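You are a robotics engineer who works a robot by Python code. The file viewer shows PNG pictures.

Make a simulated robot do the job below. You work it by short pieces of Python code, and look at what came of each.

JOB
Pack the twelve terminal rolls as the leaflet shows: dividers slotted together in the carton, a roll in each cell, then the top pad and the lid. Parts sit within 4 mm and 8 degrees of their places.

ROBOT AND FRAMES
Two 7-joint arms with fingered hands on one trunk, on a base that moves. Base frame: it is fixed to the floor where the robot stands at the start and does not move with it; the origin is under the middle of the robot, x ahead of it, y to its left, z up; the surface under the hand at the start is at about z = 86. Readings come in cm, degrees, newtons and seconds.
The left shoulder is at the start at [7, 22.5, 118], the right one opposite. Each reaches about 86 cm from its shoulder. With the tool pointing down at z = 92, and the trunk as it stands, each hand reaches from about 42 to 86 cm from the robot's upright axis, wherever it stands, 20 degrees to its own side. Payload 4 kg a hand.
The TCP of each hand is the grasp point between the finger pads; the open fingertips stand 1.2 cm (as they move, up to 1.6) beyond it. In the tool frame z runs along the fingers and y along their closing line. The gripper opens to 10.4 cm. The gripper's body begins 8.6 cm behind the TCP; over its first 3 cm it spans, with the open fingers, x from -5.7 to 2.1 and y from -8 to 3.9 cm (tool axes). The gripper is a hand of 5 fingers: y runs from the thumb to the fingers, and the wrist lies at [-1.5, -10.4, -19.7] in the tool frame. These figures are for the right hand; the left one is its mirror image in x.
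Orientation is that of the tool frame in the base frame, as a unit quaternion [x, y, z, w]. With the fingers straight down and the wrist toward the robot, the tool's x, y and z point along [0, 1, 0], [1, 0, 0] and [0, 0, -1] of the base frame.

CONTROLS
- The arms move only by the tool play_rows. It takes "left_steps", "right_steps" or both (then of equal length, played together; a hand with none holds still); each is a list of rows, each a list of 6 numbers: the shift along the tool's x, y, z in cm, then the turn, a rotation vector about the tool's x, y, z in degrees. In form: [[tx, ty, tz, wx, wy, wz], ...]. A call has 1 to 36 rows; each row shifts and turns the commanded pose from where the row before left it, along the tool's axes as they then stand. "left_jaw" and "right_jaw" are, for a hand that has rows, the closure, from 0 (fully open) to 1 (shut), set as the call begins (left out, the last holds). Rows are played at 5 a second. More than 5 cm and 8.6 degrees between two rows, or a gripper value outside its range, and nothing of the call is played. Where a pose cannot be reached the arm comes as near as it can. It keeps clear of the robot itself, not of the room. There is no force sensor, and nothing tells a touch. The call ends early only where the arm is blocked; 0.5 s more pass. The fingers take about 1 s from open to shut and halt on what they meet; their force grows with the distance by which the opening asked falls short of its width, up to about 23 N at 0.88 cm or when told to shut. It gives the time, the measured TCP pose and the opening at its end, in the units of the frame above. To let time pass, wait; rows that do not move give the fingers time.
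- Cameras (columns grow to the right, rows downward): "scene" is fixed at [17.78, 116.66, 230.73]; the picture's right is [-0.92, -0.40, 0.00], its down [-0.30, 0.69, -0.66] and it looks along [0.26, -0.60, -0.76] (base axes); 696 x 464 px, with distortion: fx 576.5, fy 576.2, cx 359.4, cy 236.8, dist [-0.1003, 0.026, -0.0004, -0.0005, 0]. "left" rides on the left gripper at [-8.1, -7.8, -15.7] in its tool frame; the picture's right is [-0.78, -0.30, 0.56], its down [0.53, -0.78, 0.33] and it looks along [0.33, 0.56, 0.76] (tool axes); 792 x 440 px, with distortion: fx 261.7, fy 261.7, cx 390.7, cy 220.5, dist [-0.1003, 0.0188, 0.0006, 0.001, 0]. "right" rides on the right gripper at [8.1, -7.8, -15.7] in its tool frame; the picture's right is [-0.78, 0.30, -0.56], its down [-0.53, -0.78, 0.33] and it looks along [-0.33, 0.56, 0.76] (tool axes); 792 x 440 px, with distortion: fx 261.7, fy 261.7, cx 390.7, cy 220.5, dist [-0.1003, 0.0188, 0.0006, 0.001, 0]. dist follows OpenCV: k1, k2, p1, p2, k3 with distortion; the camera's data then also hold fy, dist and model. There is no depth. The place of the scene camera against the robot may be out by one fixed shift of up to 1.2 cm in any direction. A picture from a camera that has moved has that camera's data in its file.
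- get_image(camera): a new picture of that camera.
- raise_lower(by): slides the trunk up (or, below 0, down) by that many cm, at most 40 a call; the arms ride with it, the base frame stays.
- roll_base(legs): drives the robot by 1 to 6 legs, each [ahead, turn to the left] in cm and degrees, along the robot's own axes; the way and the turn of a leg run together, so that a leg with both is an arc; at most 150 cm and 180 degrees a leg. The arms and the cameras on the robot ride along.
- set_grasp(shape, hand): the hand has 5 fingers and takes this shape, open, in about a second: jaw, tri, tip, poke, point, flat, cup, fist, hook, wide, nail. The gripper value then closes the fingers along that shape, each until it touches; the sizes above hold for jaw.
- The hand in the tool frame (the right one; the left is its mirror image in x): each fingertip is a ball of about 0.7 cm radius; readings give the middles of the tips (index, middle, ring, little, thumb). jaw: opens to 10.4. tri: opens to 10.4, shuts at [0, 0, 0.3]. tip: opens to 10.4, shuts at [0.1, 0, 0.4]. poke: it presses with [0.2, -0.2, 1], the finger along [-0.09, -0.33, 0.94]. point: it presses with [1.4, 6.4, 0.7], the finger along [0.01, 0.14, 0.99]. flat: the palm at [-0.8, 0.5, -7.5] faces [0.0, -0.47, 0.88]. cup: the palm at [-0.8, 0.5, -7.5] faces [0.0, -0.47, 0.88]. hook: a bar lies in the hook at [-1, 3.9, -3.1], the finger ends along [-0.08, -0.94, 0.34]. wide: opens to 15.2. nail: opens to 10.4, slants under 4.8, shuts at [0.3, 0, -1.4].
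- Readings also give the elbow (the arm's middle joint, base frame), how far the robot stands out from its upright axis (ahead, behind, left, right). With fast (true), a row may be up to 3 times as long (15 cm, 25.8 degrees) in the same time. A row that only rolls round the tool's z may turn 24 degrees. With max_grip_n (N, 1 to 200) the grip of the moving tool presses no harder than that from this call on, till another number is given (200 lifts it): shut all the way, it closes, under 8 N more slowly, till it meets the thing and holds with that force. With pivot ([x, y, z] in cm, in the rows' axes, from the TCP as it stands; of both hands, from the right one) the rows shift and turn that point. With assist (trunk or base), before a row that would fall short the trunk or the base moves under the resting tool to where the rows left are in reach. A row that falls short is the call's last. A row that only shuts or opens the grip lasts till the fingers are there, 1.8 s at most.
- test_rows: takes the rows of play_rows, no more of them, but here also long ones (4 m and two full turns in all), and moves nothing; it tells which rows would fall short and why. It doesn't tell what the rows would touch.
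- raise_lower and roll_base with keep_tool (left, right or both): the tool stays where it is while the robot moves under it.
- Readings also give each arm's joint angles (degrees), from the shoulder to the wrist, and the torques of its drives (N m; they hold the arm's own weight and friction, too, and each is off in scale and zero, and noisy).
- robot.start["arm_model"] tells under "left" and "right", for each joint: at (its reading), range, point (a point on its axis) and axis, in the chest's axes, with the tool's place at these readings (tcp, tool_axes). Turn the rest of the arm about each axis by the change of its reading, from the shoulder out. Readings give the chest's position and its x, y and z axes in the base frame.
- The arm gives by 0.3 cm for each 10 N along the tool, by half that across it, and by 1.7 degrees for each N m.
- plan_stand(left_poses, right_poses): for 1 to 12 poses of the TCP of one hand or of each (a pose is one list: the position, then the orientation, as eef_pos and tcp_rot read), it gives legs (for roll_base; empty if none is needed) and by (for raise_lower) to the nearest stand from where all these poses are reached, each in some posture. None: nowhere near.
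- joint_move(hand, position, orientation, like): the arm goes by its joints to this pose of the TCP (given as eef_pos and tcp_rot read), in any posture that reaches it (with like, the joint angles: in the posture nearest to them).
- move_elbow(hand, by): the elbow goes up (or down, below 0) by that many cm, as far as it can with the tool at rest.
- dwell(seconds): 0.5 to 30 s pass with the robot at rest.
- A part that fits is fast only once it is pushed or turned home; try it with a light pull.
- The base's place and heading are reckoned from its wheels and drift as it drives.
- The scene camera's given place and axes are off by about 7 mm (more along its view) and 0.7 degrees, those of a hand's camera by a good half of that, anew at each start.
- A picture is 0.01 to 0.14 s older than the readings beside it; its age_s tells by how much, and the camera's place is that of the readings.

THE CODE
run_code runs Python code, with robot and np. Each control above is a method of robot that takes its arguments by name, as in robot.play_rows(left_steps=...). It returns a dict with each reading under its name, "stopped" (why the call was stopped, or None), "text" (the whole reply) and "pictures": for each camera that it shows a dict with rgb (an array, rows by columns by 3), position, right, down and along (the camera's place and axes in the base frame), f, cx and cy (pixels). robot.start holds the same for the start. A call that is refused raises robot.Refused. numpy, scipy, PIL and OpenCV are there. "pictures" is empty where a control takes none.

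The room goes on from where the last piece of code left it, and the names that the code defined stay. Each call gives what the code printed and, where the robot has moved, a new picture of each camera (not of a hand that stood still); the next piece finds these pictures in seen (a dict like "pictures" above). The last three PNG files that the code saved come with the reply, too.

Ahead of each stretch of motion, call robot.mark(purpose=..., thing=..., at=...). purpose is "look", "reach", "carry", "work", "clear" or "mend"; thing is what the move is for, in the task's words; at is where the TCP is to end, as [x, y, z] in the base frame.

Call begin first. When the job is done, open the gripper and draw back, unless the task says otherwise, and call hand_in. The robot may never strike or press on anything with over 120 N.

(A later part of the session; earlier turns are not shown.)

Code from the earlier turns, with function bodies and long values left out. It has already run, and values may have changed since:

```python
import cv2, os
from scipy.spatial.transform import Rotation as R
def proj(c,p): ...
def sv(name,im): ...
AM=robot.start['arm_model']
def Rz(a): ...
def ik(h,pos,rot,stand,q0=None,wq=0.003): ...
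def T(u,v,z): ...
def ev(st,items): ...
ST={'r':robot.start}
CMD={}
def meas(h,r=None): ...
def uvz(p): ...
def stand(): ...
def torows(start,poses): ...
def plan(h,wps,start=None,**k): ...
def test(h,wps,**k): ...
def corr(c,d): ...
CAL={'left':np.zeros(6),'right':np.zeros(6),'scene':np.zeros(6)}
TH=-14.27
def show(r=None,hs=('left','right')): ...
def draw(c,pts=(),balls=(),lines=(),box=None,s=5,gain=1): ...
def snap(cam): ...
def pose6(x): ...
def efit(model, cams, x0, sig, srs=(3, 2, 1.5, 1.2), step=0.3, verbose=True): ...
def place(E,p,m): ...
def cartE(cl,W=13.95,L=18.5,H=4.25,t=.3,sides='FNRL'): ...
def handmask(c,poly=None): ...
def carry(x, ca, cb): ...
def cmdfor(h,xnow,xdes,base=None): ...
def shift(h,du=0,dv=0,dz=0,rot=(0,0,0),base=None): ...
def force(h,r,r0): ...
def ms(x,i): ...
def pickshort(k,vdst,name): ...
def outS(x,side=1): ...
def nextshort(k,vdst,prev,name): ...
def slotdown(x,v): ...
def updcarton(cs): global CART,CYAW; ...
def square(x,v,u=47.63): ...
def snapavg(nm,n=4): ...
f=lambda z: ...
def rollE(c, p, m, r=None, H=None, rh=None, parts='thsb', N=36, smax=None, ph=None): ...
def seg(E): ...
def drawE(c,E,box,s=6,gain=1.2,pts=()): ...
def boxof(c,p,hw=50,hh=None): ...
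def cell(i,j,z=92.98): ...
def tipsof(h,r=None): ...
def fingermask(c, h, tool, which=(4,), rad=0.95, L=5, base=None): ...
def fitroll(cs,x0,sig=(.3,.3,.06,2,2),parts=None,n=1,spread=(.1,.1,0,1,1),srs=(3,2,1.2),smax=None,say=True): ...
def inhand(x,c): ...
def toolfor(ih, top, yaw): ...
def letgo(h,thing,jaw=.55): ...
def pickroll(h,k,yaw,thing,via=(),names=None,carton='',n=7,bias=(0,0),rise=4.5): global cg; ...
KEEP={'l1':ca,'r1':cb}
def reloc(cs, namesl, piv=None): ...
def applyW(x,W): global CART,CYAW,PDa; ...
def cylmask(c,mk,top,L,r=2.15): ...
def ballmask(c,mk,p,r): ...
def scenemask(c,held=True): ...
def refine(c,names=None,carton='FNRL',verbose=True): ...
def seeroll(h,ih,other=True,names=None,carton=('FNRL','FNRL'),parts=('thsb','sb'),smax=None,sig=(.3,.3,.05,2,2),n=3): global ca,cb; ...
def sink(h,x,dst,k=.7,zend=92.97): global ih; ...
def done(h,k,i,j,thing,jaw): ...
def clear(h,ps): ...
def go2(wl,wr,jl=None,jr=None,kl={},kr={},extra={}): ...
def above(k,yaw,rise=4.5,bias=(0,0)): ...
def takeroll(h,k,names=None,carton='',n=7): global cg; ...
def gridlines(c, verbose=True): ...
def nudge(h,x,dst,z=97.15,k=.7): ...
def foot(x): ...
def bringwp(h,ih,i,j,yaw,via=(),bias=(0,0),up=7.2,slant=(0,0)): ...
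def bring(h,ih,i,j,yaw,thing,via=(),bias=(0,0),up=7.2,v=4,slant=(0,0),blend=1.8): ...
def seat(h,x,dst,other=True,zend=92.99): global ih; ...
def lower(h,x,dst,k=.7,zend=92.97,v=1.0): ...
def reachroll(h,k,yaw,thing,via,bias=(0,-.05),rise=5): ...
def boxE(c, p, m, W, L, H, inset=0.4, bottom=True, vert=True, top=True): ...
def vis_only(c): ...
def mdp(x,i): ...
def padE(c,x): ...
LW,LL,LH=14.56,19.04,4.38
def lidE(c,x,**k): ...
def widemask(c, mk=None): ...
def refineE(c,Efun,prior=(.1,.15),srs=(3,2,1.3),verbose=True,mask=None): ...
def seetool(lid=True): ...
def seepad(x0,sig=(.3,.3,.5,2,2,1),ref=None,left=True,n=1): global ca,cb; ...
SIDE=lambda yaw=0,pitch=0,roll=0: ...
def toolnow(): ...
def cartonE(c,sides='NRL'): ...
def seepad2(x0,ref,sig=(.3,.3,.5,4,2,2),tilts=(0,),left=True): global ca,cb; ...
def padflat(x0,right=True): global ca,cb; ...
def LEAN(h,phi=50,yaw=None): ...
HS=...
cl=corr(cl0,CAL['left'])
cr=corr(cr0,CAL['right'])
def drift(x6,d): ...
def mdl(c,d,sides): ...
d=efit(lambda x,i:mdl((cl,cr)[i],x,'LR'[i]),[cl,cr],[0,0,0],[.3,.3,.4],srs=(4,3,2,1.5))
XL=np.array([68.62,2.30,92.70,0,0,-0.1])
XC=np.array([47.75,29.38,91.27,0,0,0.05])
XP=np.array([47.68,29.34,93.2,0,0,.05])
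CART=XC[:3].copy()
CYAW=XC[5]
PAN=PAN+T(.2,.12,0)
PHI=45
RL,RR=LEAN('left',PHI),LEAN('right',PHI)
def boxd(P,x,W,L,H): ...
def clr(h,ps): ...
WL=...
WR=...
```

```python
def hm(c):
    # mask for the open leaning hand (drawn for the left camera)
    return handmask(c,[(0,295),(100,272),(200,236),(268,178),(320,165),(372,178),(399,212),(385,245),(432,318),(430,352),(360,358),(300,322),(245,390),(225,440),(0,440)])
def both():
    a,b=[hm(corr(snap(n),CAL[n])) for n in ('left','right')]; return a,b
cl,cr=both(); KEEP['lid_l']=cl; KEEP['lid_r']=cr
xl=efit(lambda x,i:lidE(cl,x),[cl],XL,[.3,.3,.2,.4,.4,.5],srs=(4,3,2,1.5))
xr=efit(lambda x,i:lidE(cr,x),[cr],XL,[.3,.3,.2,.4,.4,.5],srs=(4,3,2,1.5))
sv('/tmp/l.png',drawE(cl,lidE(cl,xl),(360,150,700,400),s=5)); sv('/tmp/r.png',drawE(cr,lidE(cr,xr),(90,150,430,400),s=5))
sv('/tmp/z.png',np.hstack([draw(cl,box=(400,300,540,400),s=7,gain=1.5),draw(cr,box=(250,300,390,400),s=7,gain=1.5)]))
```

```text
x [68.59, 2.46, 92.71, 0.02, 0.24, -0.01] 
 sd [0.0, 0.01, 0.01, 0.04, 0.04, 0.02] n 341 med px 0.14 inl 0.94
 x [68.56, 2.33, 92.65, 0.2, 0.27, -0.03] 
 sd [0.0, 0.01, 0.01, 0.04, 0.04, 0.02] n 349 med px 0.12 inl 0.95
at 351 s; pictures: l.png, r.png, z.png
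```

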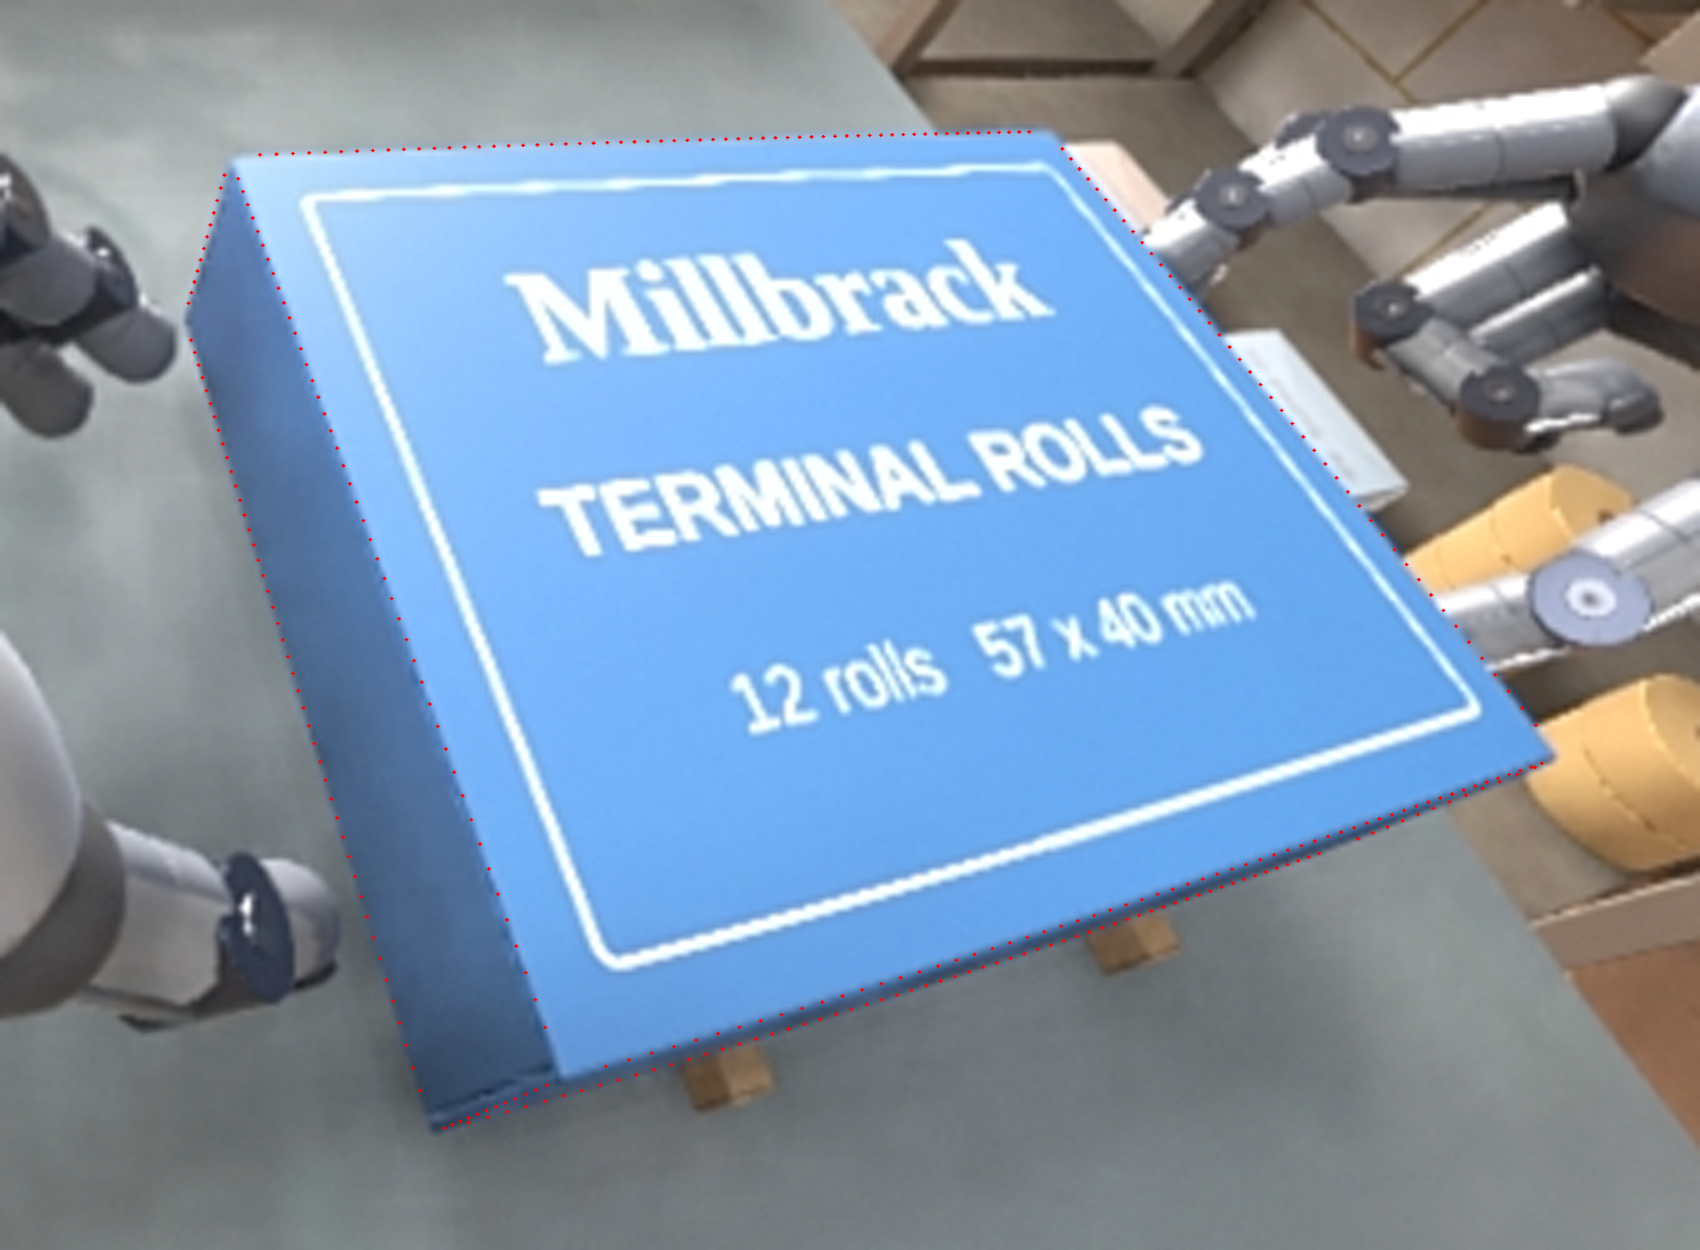

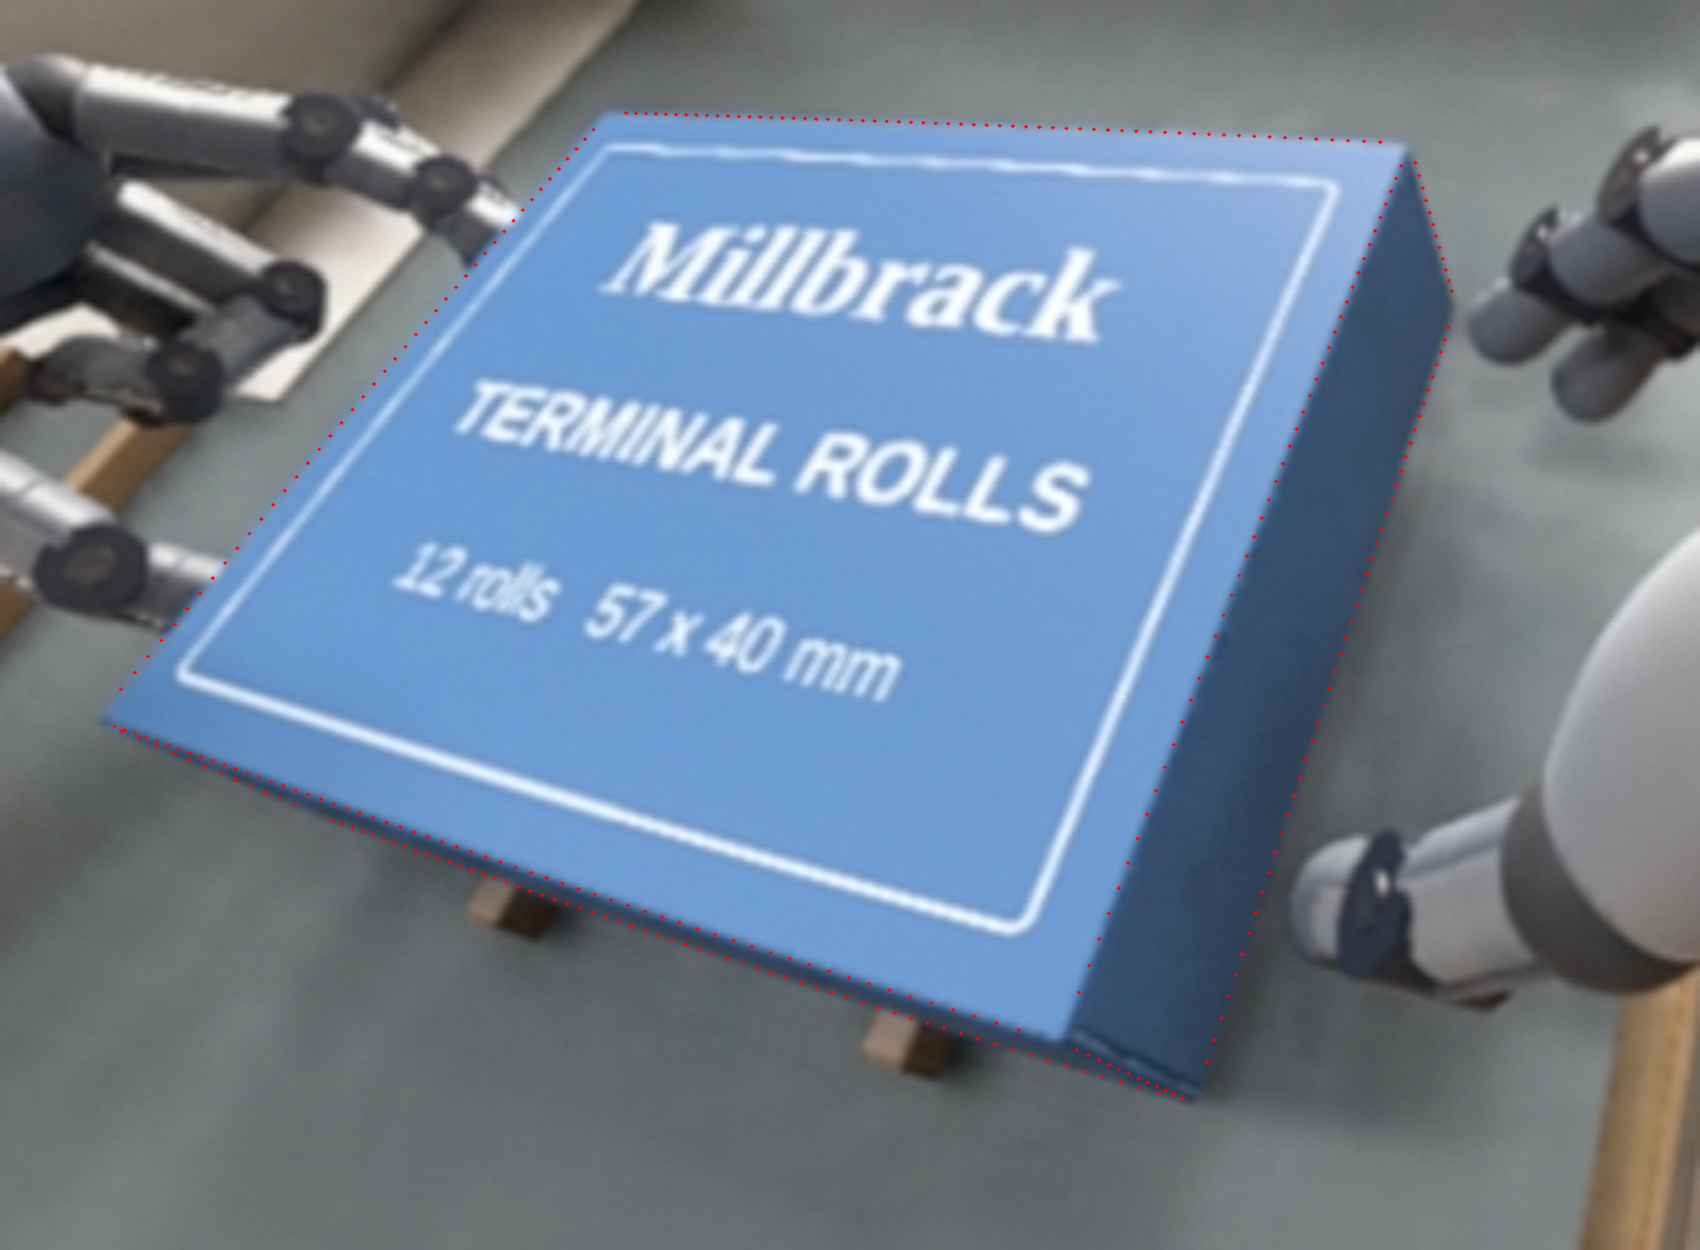

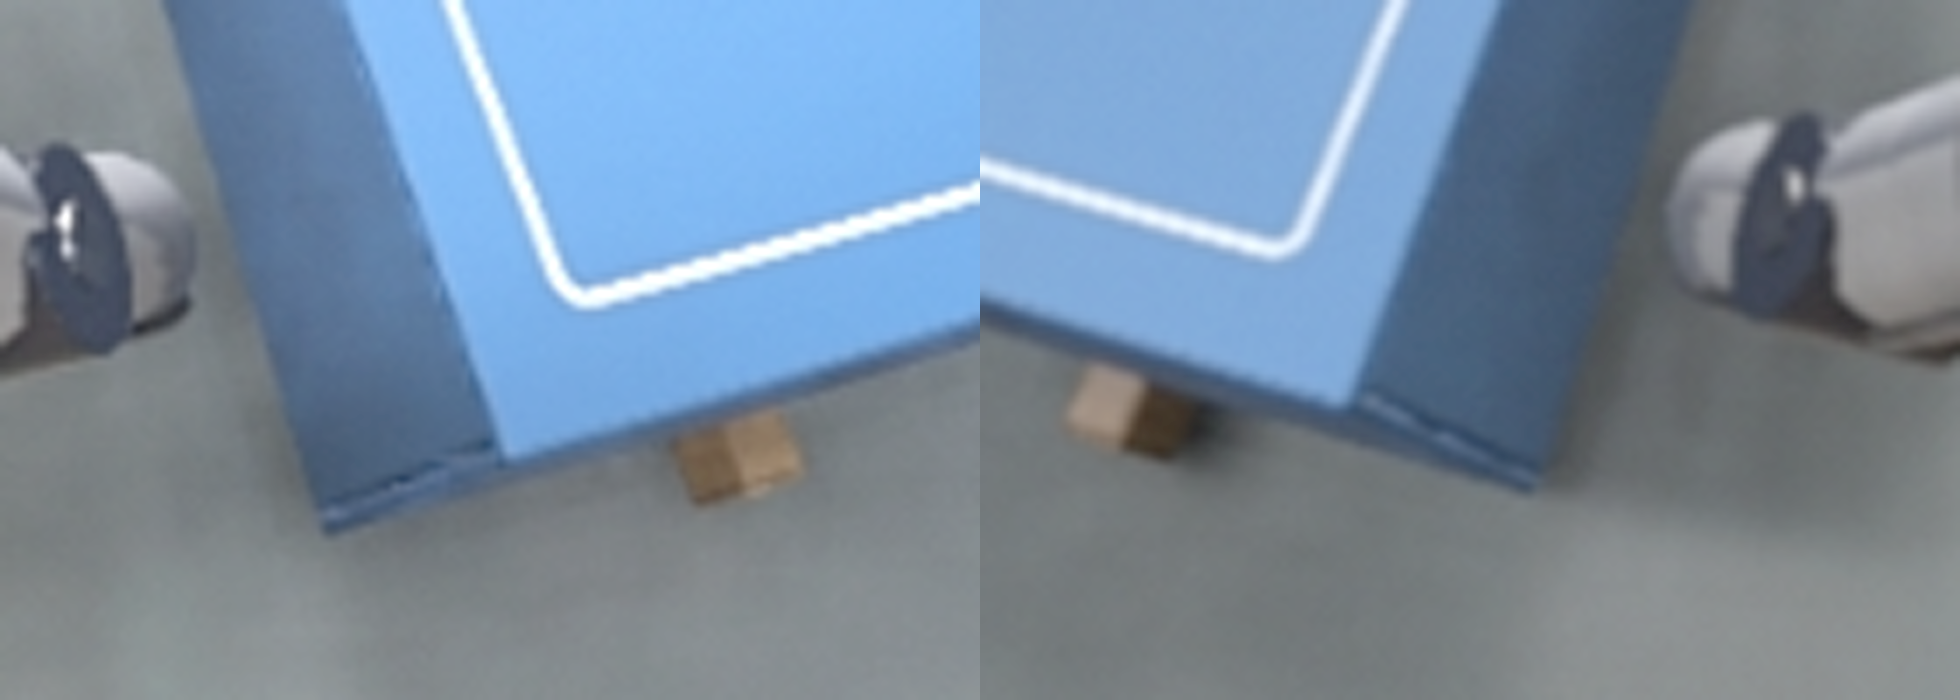

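```python
r0=ST['r']
robot.mark(purpose='reach',thing='lid',at=T(68.6,2.46+10.4,91).tolist())
r=go2([shift('left',0,-1.5-.45,.15)],[shift('right',.1,1.61+.45,-.05)],kl=dict(v=.6),kr=dict(v=.6)); show()
def tipw():
    for h in ('left','right'):
        p,m=meas(h); print(h,[uvz(p+m@t).round(2).tolist() for t in tipsof(h)[[0,1,4]]],'F',(Rz(-TH)@force(h,ST['r'],r0)).round(1))
tipw()
cl,cr=both()
xl=efit(lambda x,i:lidE(cl,x),[cl],xl,[.3,.3,.2,.4,.4,.5],srs=(4,3,2,1.5))
xr=efit(lambda x,i:lidE(cr,x),[cr],xr,[.3,.3,.2,.4,.4,.5],srs=(4,3,2,1.5))
```

```text
t 352.3 stopped None base [8.9, 17.44, -6.4] chest [9.24, 17.04, 127.14]
  left uvz [68.66 13.15 91.13] err [ 0.04  0.5  -0.02] [0.34 0.13 0.19] w 7.52 q [ 55.   8. -76.  66.  40. -29.  78.] elb [ 35.  49. 109.]
   tips [[-0.66, 4.53, 0.41], [0.88, 4.11, 0.41], [2.48, -0.7, -5.79], [3.64, -0.84, -6.51], [0.29, -4.22, 0.38]]
  right uvz [68.65 -8.48 91.16] err [-0.07 -0.54  0.21] [-0.42 -0.1  -0.22] w 7.36 q [ 16.  47. -12.  78.  85. -45.  11.] elb [ 26. -25. 106.]
   tips [[0.72, 4.54, 0.38], [-0.91, 4.55, 0.33], [-2.45, -0.63, -5.68], [-3.67, -0.73, -6.13], [-0.26, -4.56, 0.21]]
left [[73.23, 12.75, 91.29], [72.73, 13.81, 90.21], [64.45, 12.76, 90.66]] F [-4.5  8.8  2.7]
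right [[73.24, -8.06, 91.4], [73.15, -9.25, 90.3], [64.1, -8.16, 90.82]] F [ -0.3 -10.4   3.4]
 x [68.78, 2.41, 92.69, -0.04, 0.27, -0.12] 
 sd [0.0, 0.01, 0.01, 0.04, 0.05, 0.02] n 298 med px 0.12 inl 0.94
 x [68.76, 2.19, 92.64, 0.13, 0.27, -0.24] 
 sd [0.0, 0.01, 0.01, 0.04, 0.04, 0.02] n 331 med px 0.11 inl 0.93
at 352 s; pictures: scene, right, left
```

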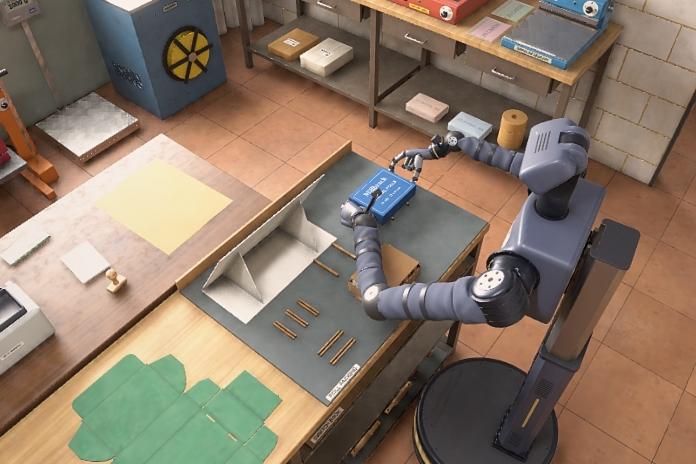

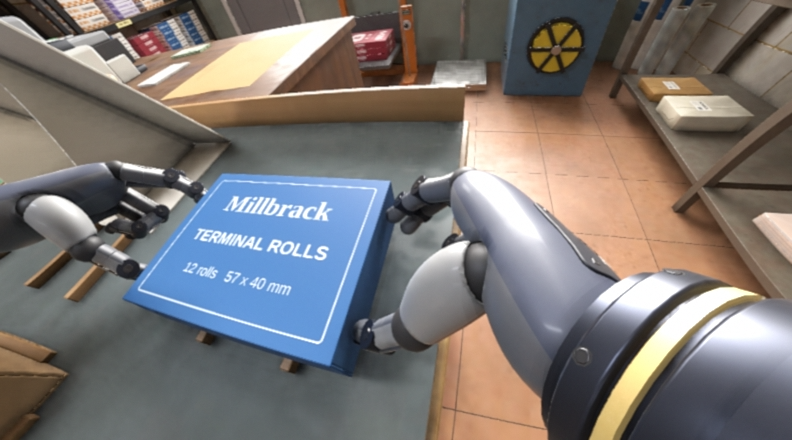

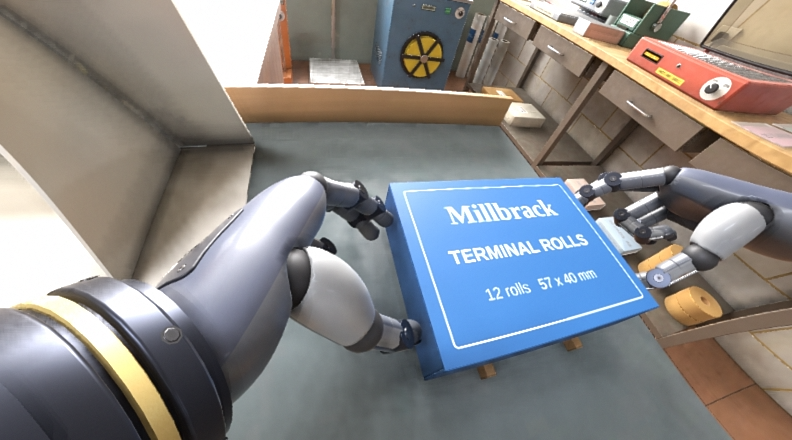

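```python
robot.mark(purpose='carry',thing='lid',at=T(47.75,29.38+10.4,97).tolist())
cla,cra=cl,cr
r=go2([shift('left',0,0,4.5)],[shift('right',0,0,4.5)],kl=dict(v=1.0),kr=dict(v=1.0)); show(); tipw()
cl,cr=both()
pl_,pr_=carry(xl,cla,cl),carry(xr,cra,cr); print('pred',pl_,pr_)
xl=efit(lambda x,i:lidE(cl,x),[cl],pl_,[.3,.3,.2,.4,.4,.5],srs=(4,3,2,1.5))
xr=efit(lambda x,i:lidE(cr,x),[cr],pr_,[.3,.3,.2,.4,.4,.5],srs=(4,3,2,1.5))
```

```text
t 354.0 stopped None base [8.91, 17.44, -6.4] chest [9.31, 17.03, 127.14]
  left uvz [68.67 13.21 95.59] err [ 0.05  0.56 -0.06] [0.45 0.11 0.3 ] w 7.29 q [ 58.  10. -74.  72.  40. -35.  79.] elb [ 36.  50. 110.]
   tips [[-0.66, 4.53, 0.41], [0.88, 4.42, 0.42], [2.5, -0.74, -5.64], [3.67, -0.78, -6.25], [0.37, -4.32, 0.31]]
  right uvz [68.76 -8.42 95.64] err [ 0.04 -0.48  0.19] [-0.46  0.02 -0.07] w 7.8 q [ 17.  50. -11.  83.  84. -48.  18.] elb [ 26. -26. 108.]
   tips [[0.93, 4.47, 0.37], [-0.91, 4.55, 0.33], [-2.45, -0.63, -5.68], [-3.67, -0.73, -6.13], [-0.01, -4.55, 0.3]]
left [[73.25, 12.81, 95.76], [73.05, 13.89, 94.67], [64.36, 12.9, 95.11]] F [-4.3  9.1  0.7]
right [[73.28, -7.84, 96.03], [73.26, -9.18, 94.77], [64.24, -7.87, 95.42]] F [-0.8 -9.5  0.9]
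pred [68.78  2.48 97.09  0.03  0.32 -0.01] [68.79  2.17 97.02  0.02  0.33 -0.  ]
 x [68.72, 2.56, 97.16, -0.45, 0.53, -0.02] 
 sd [0.0, 0.01, 0.01, 0.04, 0.04, 0.02] n 295 med px 0.11 inl 0.96
 x [68.69, 2.38, 97.12, -0.34, 0.39, -0.07] 
 sd [0.0, 0.0, 0.01, 0.03, 0.04, 0.02] n 339 med px 0.10 inl 0.95
at 354 s; pictures: scene, right, left
```

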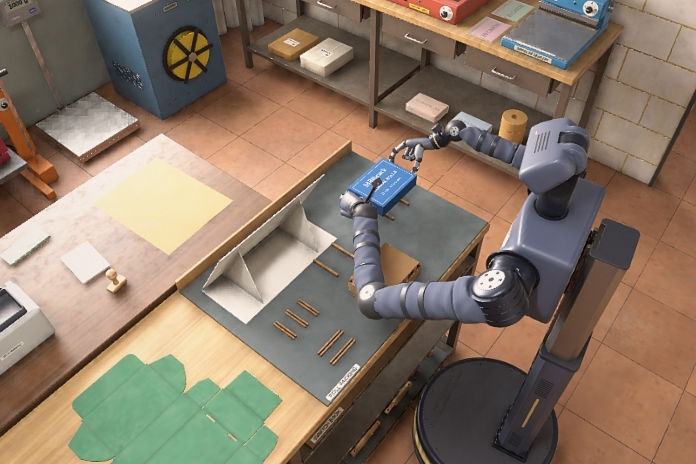

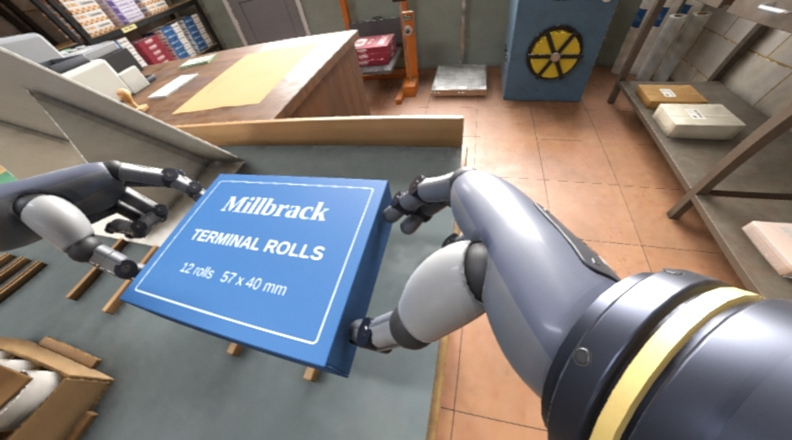

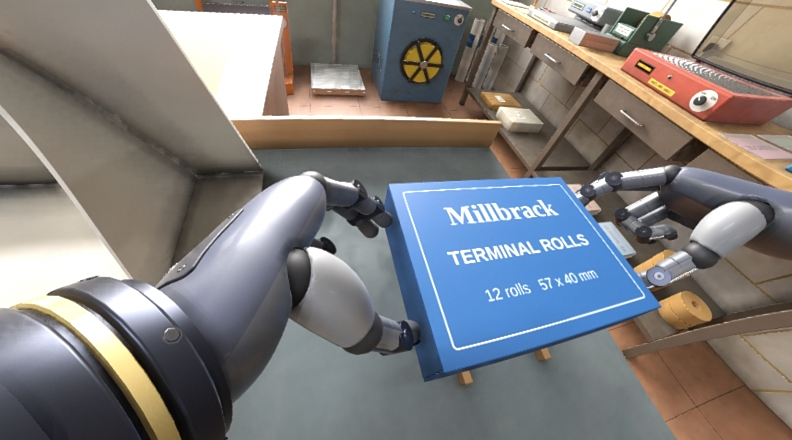

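```python
xm=(xl+xr)/2; xm[3:5]-=[0.1,0.25]   # tilt read while it stood on the sticks
def pair(xnow,xs,sq=0):
    wl=[shift('left',0,-sq,0,base=cmdfor('left',xnow,x)) for x in xs]; wr=[shift('right',0,sq,0,base=cmdfor('right',xnow,x)) for x in xs]
    return wl,wr
XS=[[63,7.5,99.3,0,0,0],[51,26,99.3,0,0,0],[49.3,29.38,99.0,0,0,0.05]]
wl,wr=pair(xm,XS,.05); k=dict(v=1.4)
pl,pr=plan('left',wl,**k),plan('right',wr,**k); print(len(pl),len(pr),clear('left',pl))
print(np.round([np.linalg.norm(a[0]-b[0]) for a,b in zip(pl,pr)],2))
print(robot.test_rows(left_steps=torows(CMD['left'],pl),right_steps=torows(CMD['right'],pr))['text'])
for h,ps in (('left',pl),('right',pr)):
    q=np.array(ST['r'][h+'_joint angles'],float)
    for p,m in ps[::4]+[ps[-1]]:
        q,e=ik(h,p,m,stand(),q); print(h,q.round(0),round(e,2))
print(AM['left']['range'])
```

```text
26 26 (8.8, 0, 26, (-1.5, 0, -9))
[20.58 20.57 20.55 20.53 20.52 20.51 20.5  20.5  20.5  20.5  20.5  20.5  20.5  20.5  20.5  20.5  20.5  20.5  20.5  20.5  20.5  20.5  20.49 20.49
 20.49 20.49]
every row is in reach
left fingertips at the last pose, as now bent (base frame): [[61.6, 24.6, 97.8], [61.7, 25.7, 96.6], [57.6, 31.9, 99.8], [57.7, 33.2, 99.4], [53.1, 26.9, 97.0]]
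right fingertips at the last pose, as now bent (base frame): [[57.0, 5.8, 97.7], [56.6, 4.6, 96.4], [49.9, 1.1, 99.5], [49.5, 0.1, 99.0], [48.1, 8.0, 97.1]]
left [ 58.  11. -74.  74.  40. -36.  80.] 0.0
left [ 55.  20. -72.  89.  37. -41.  84.] 0.0
left [ 53.  29. -71.  99.  36. -42.  85.] 0.0
left [ 51.  38. -71. 107.  38. -40.  85.] 0.0
left [ 49.  48. -71. 113.  40. -36.  84.] 0.0
left [ 48.  58. -71. 118.  44. -31.  81.] 0.0
left [ 48.  68. -74. 120.  50. -23.  75.] 0.0
left [ 48.  69. -74. 120.  52. -22.  74.] 0.0
right [ 16.  50. -11.  86.  83. -47.  20.] 0.0
right [  8.  52.  -9.  99.  75. -45.  32.] 0.0
right [  4.  50.  -8. 109.  65. -45.  43.] 0.0
right [  1.  45.  -9. 117.  53. -49.  52.] 0.0
right [  0.  39. -11. 124.  42. -53.  59.] 0.0
right [ -1.  32. -16. 130.  30. -59.  63.] 0.0
right [ -1.  25. -23. 132.  19. -63.  66.] 0.0
right [ -1.  24. -23. 132.  18. -63.  66.] 0.0
[[-66.0, 170.0], [-23.0, 147.0], [-147.0, 147.0], [2.0, 144.0], [-164.0, 164.0], [-115.0, 115.0], [-172.0, 172.0]]
at 354 s; pictures: scene
```

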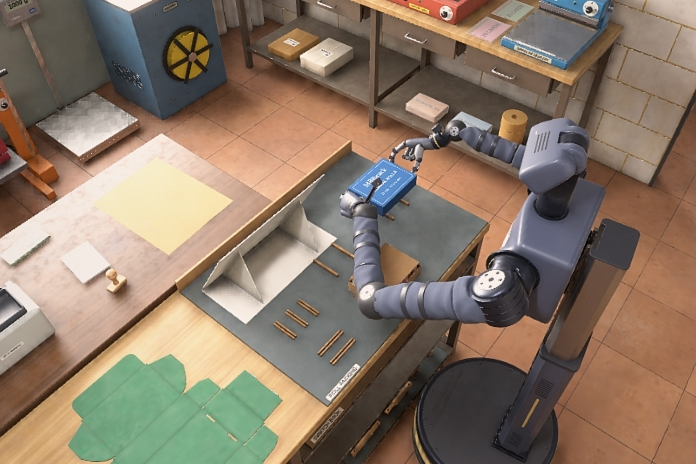

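```python
robot.mark(purpose='carry',thing='lid',at=wl[-1][0].tolist())
cla,cra=cl,cr
r=go2(wl,wr,kl=k,kr=k); show(); tipw()
cl,cr=both()
pl_,pr_=carry(xl,cla,cl),carry(xr,cra,cr); print('pred',pl_,pr_)
xl=efit(lambda x,i:lidE(cl,x),[cl],pl_,[.3,.3,.2,.4,.4,.5],srs=(4,3,2,1.5))
xr=efit(lambda x,i:lidE(cr,x),[cr],pr_,[.3,.3,.2,.4,.4,.5],srs=(4,3,2,1.5))
sv('/tmp/l.png',draw(cl,box=(360,150,700,430),s=5,gain=1.4)); sv('/tmp/r.png',draw(cr,box=(90,150,430,430),s=5,gain=1.4))
```

```text
t 359.7 stopped None base [8.91, 17.44, -6.4] chest [9.28, 17.01, 127.2]
  left uvz [49.19 40.01 97.59] err [-0.02  0.49 -0.01] [ 0.27 -0.04  0.28] w 7.34 q [ 48.  70. -75. 120.  51. -22.  74.] elb [ 15.  73. 119.]
   tips [[-0.66, 4.53, 0.41], [0.88, 4.42, 0.42], [2.5, -0.74, -5.64], [3.67, -0.78, -6.25], [0.39, -4.33, 0.3]]
  right uvz [49.32 18.74 97.37] err [-0.02 -0.3   0.15] [-0.35 -0.16 -0.37] w 7.14 q [ -0.  27. -25. 133.  17. -62.  70.] elb [ 19. -16.  98.]
   tips [[0.73, 4.46, 0.4], [-0.93, 4.37, 0.4], [-2.5, -0.68, -5.72], [-3.68, -0.86, -6.4], [-0.47, -4.27, 0.35]]
left [[53.76, 39.62, 97.78], [53.57, 40.7, 96.7], [44.87, 39.73, 97.08]] F [16.3 -0.4 -4.3]
right [[53.83, 19.18, 97.63], [53.66, 18.02, 96.46], [45.06, 18.99, 96.76]] F [  2.9 -23.6   4.8]
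pred [49.24 29.36 99.15 -0.02  0.17 -0.02] [49.32 29.49 98.96  0.33  0.08 -0.43]
 x [49.23, 29.32, 98.9, 0.85, -0.26, -0.0] 
 sd [0.0, 0.01, 0.01, 0.05, 0.04, 0.02] n 295 med px 0.11 inl 0.91
 x [49.16, 29.19, 98.85, 1.24, -0.24, 0.18] 
 sd [0.0, 0.0, 0.01, 0.03, 0.04, 0.02] n 332 med px 0.09 inl 0.93
at 360 s; pictures: scene, right, left, l.png, r.png
```

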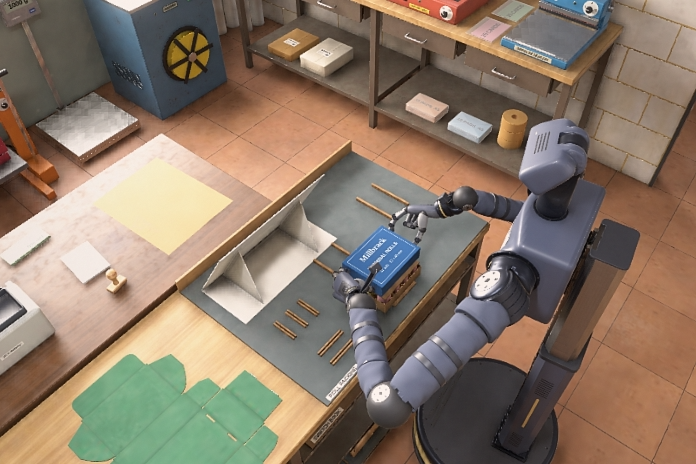

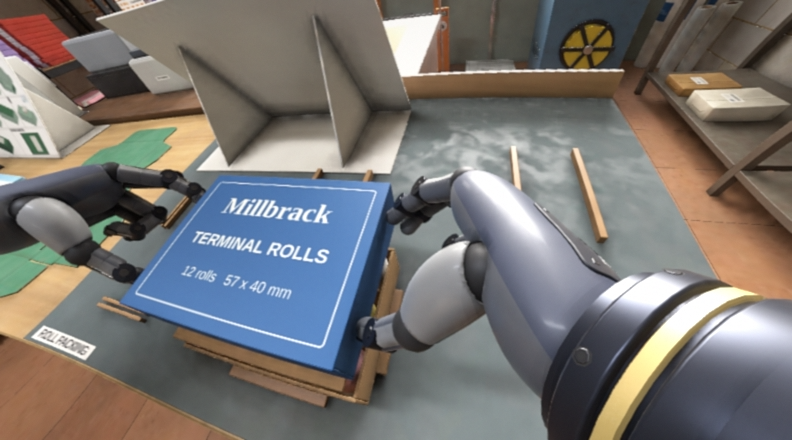

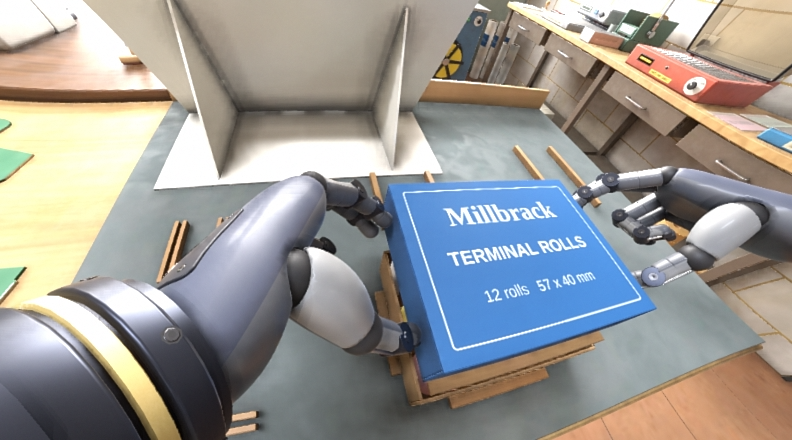

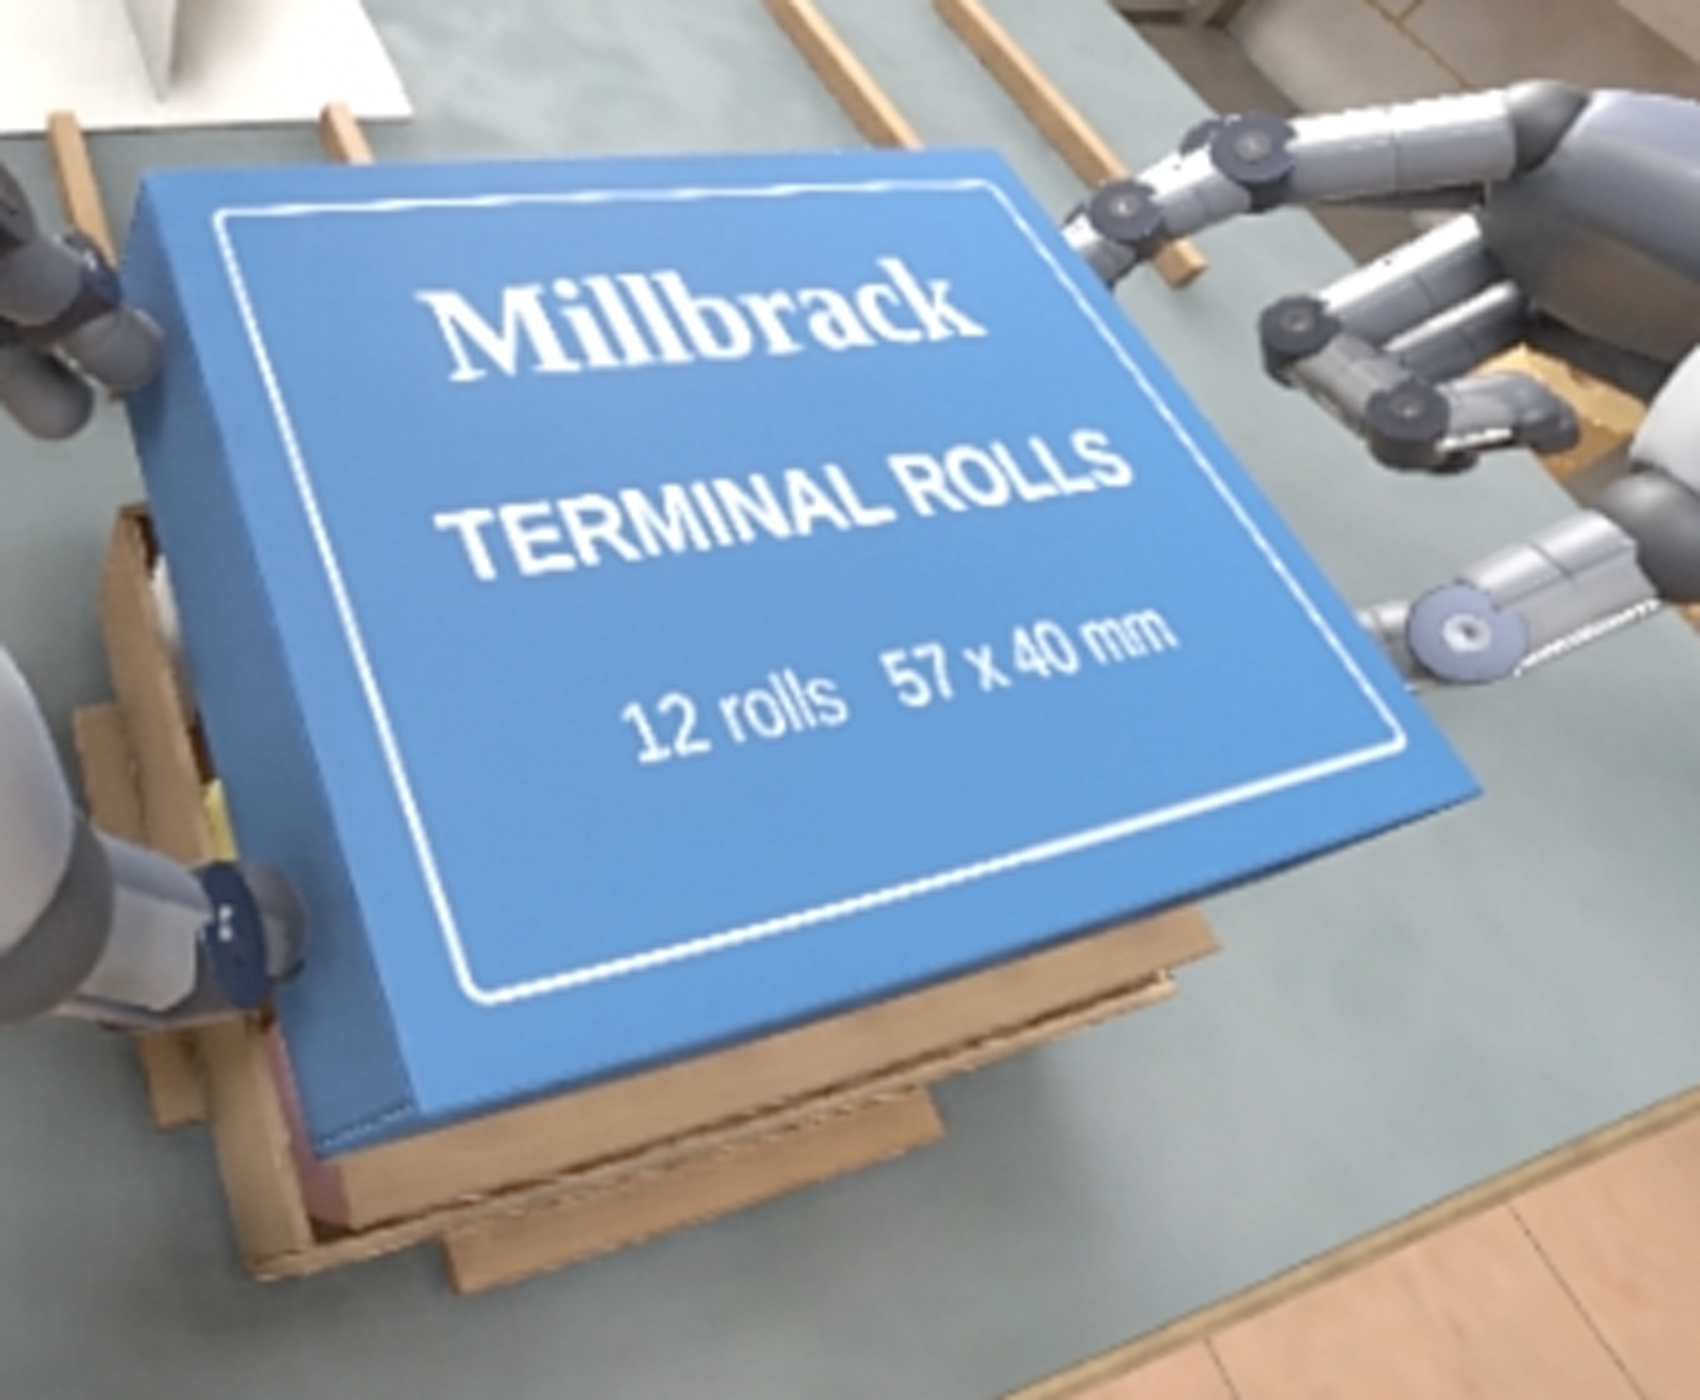

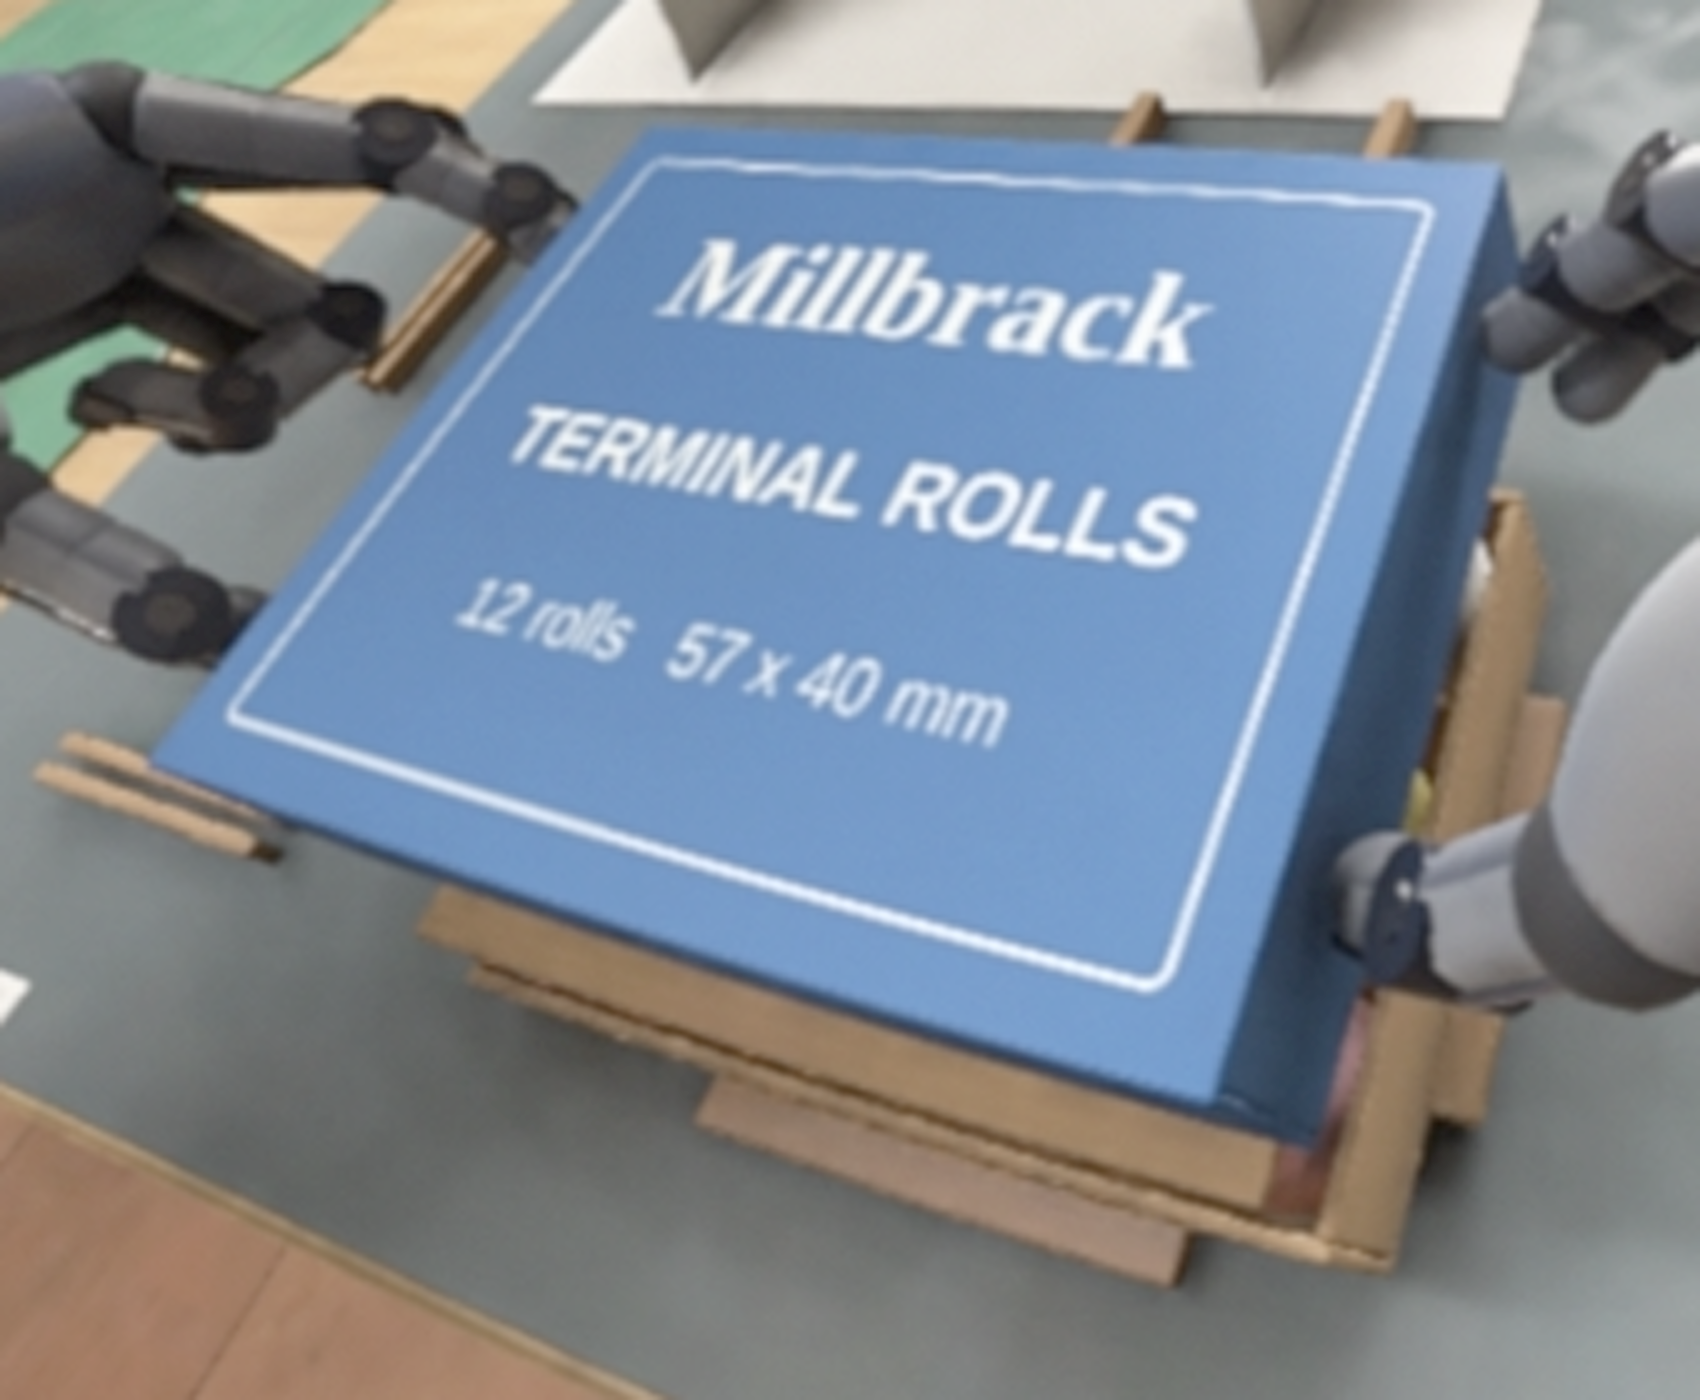

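```python
def lidmask(c,x,grow=2):
    p,m=pose6(x); P=[]
    for e in [((sx*LW/2,-LL/2,z),(sx*LW/2,LL/2,z)) for sx in(-1,1) for z in (0,-LH)]+[((-LW/2,sy*LL/2,z),(LW/2,sy*LL/2,z)) for sy in(-1,1) for z in (0,-LH)]:
        P+=list(p+np.linspace(e[0],e[1],12)@m.T)
    hull=cv2.convexHull(np.round(proj(c,np.array(P))).astype(np.int32)); mk=np.zeros(c['rgb'].shape[:2],np.uint8); cv2.fillPoly(mk,[hull],1)
    mk=cv2.dilate(mk,np.ones((2*grow+1,)*2,np.uint8)); d=dict(c); d['mask']=mk|c['mask']; return d
CW,CL_,CH=13.95,18.5,4.27
def endE(c,x,near=True,W=None,L=None,t=.3):
    W=W or CW; L=L or CL_
    s=1 if c['name']=='left' else -1; p,m=pose6(x); a,b=W/2,s*L/2
    E=[((-a+.4,b-s*t,0),(a-.4,b-s*t,0)),((-a+.2,b,-CH),(-4.6,b,-CH)),((4.6,b,-CH),(a-.2,b,-CH)),((a,b,-.3),(a,b,-CH+.3)),((-a,b,-.3),(-a,b,-CH+.3)),((a,b,0),(a,b-s*.8,0))]
    if near: E+=[((-a,-b*.97,0),(-a,-b*.55,0)),((-a+t,b*.93,0),(-a+t,-b*.95,0))]
    return place(E,p,m)
ml,mr=lidmask(cl,xl),lidmask(cr,xr); KEEP['hov_l']=(ml,xl); KEEP['hov_r']=(mr,xr)
def zoom(c,E):
    bx=(360,235,470,420) if c['name']=='left' else (310,235,420,420)
    return drawE(c,E,bx,s=8,gain=1.5)
sv('/tmp/a.png',np.hstack([zoom(ml,endE(ml,XC)),zoom(mr,endE(mr,XC))]))
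sv('/tmp/b.png',np.hstack([draw(ml,box=(360,235,470,420),s=8,gain=1.5),draw(mr,box=(310,235,420,420),s=8,gain=1.5)]))
sv('/tmp/c.png',np.vstack([drawE(ml,endE(ml,XC)+padE(ml,XP),(390,320,630,420),s=8,gain=1.4),drawE(mr,endE(mr,XC)+padE(mr,XP),(150,315,390,415),s=8,gain=1.4)]))
```

```text
at 360 s; pictures: a.png, b.png, c.png
```

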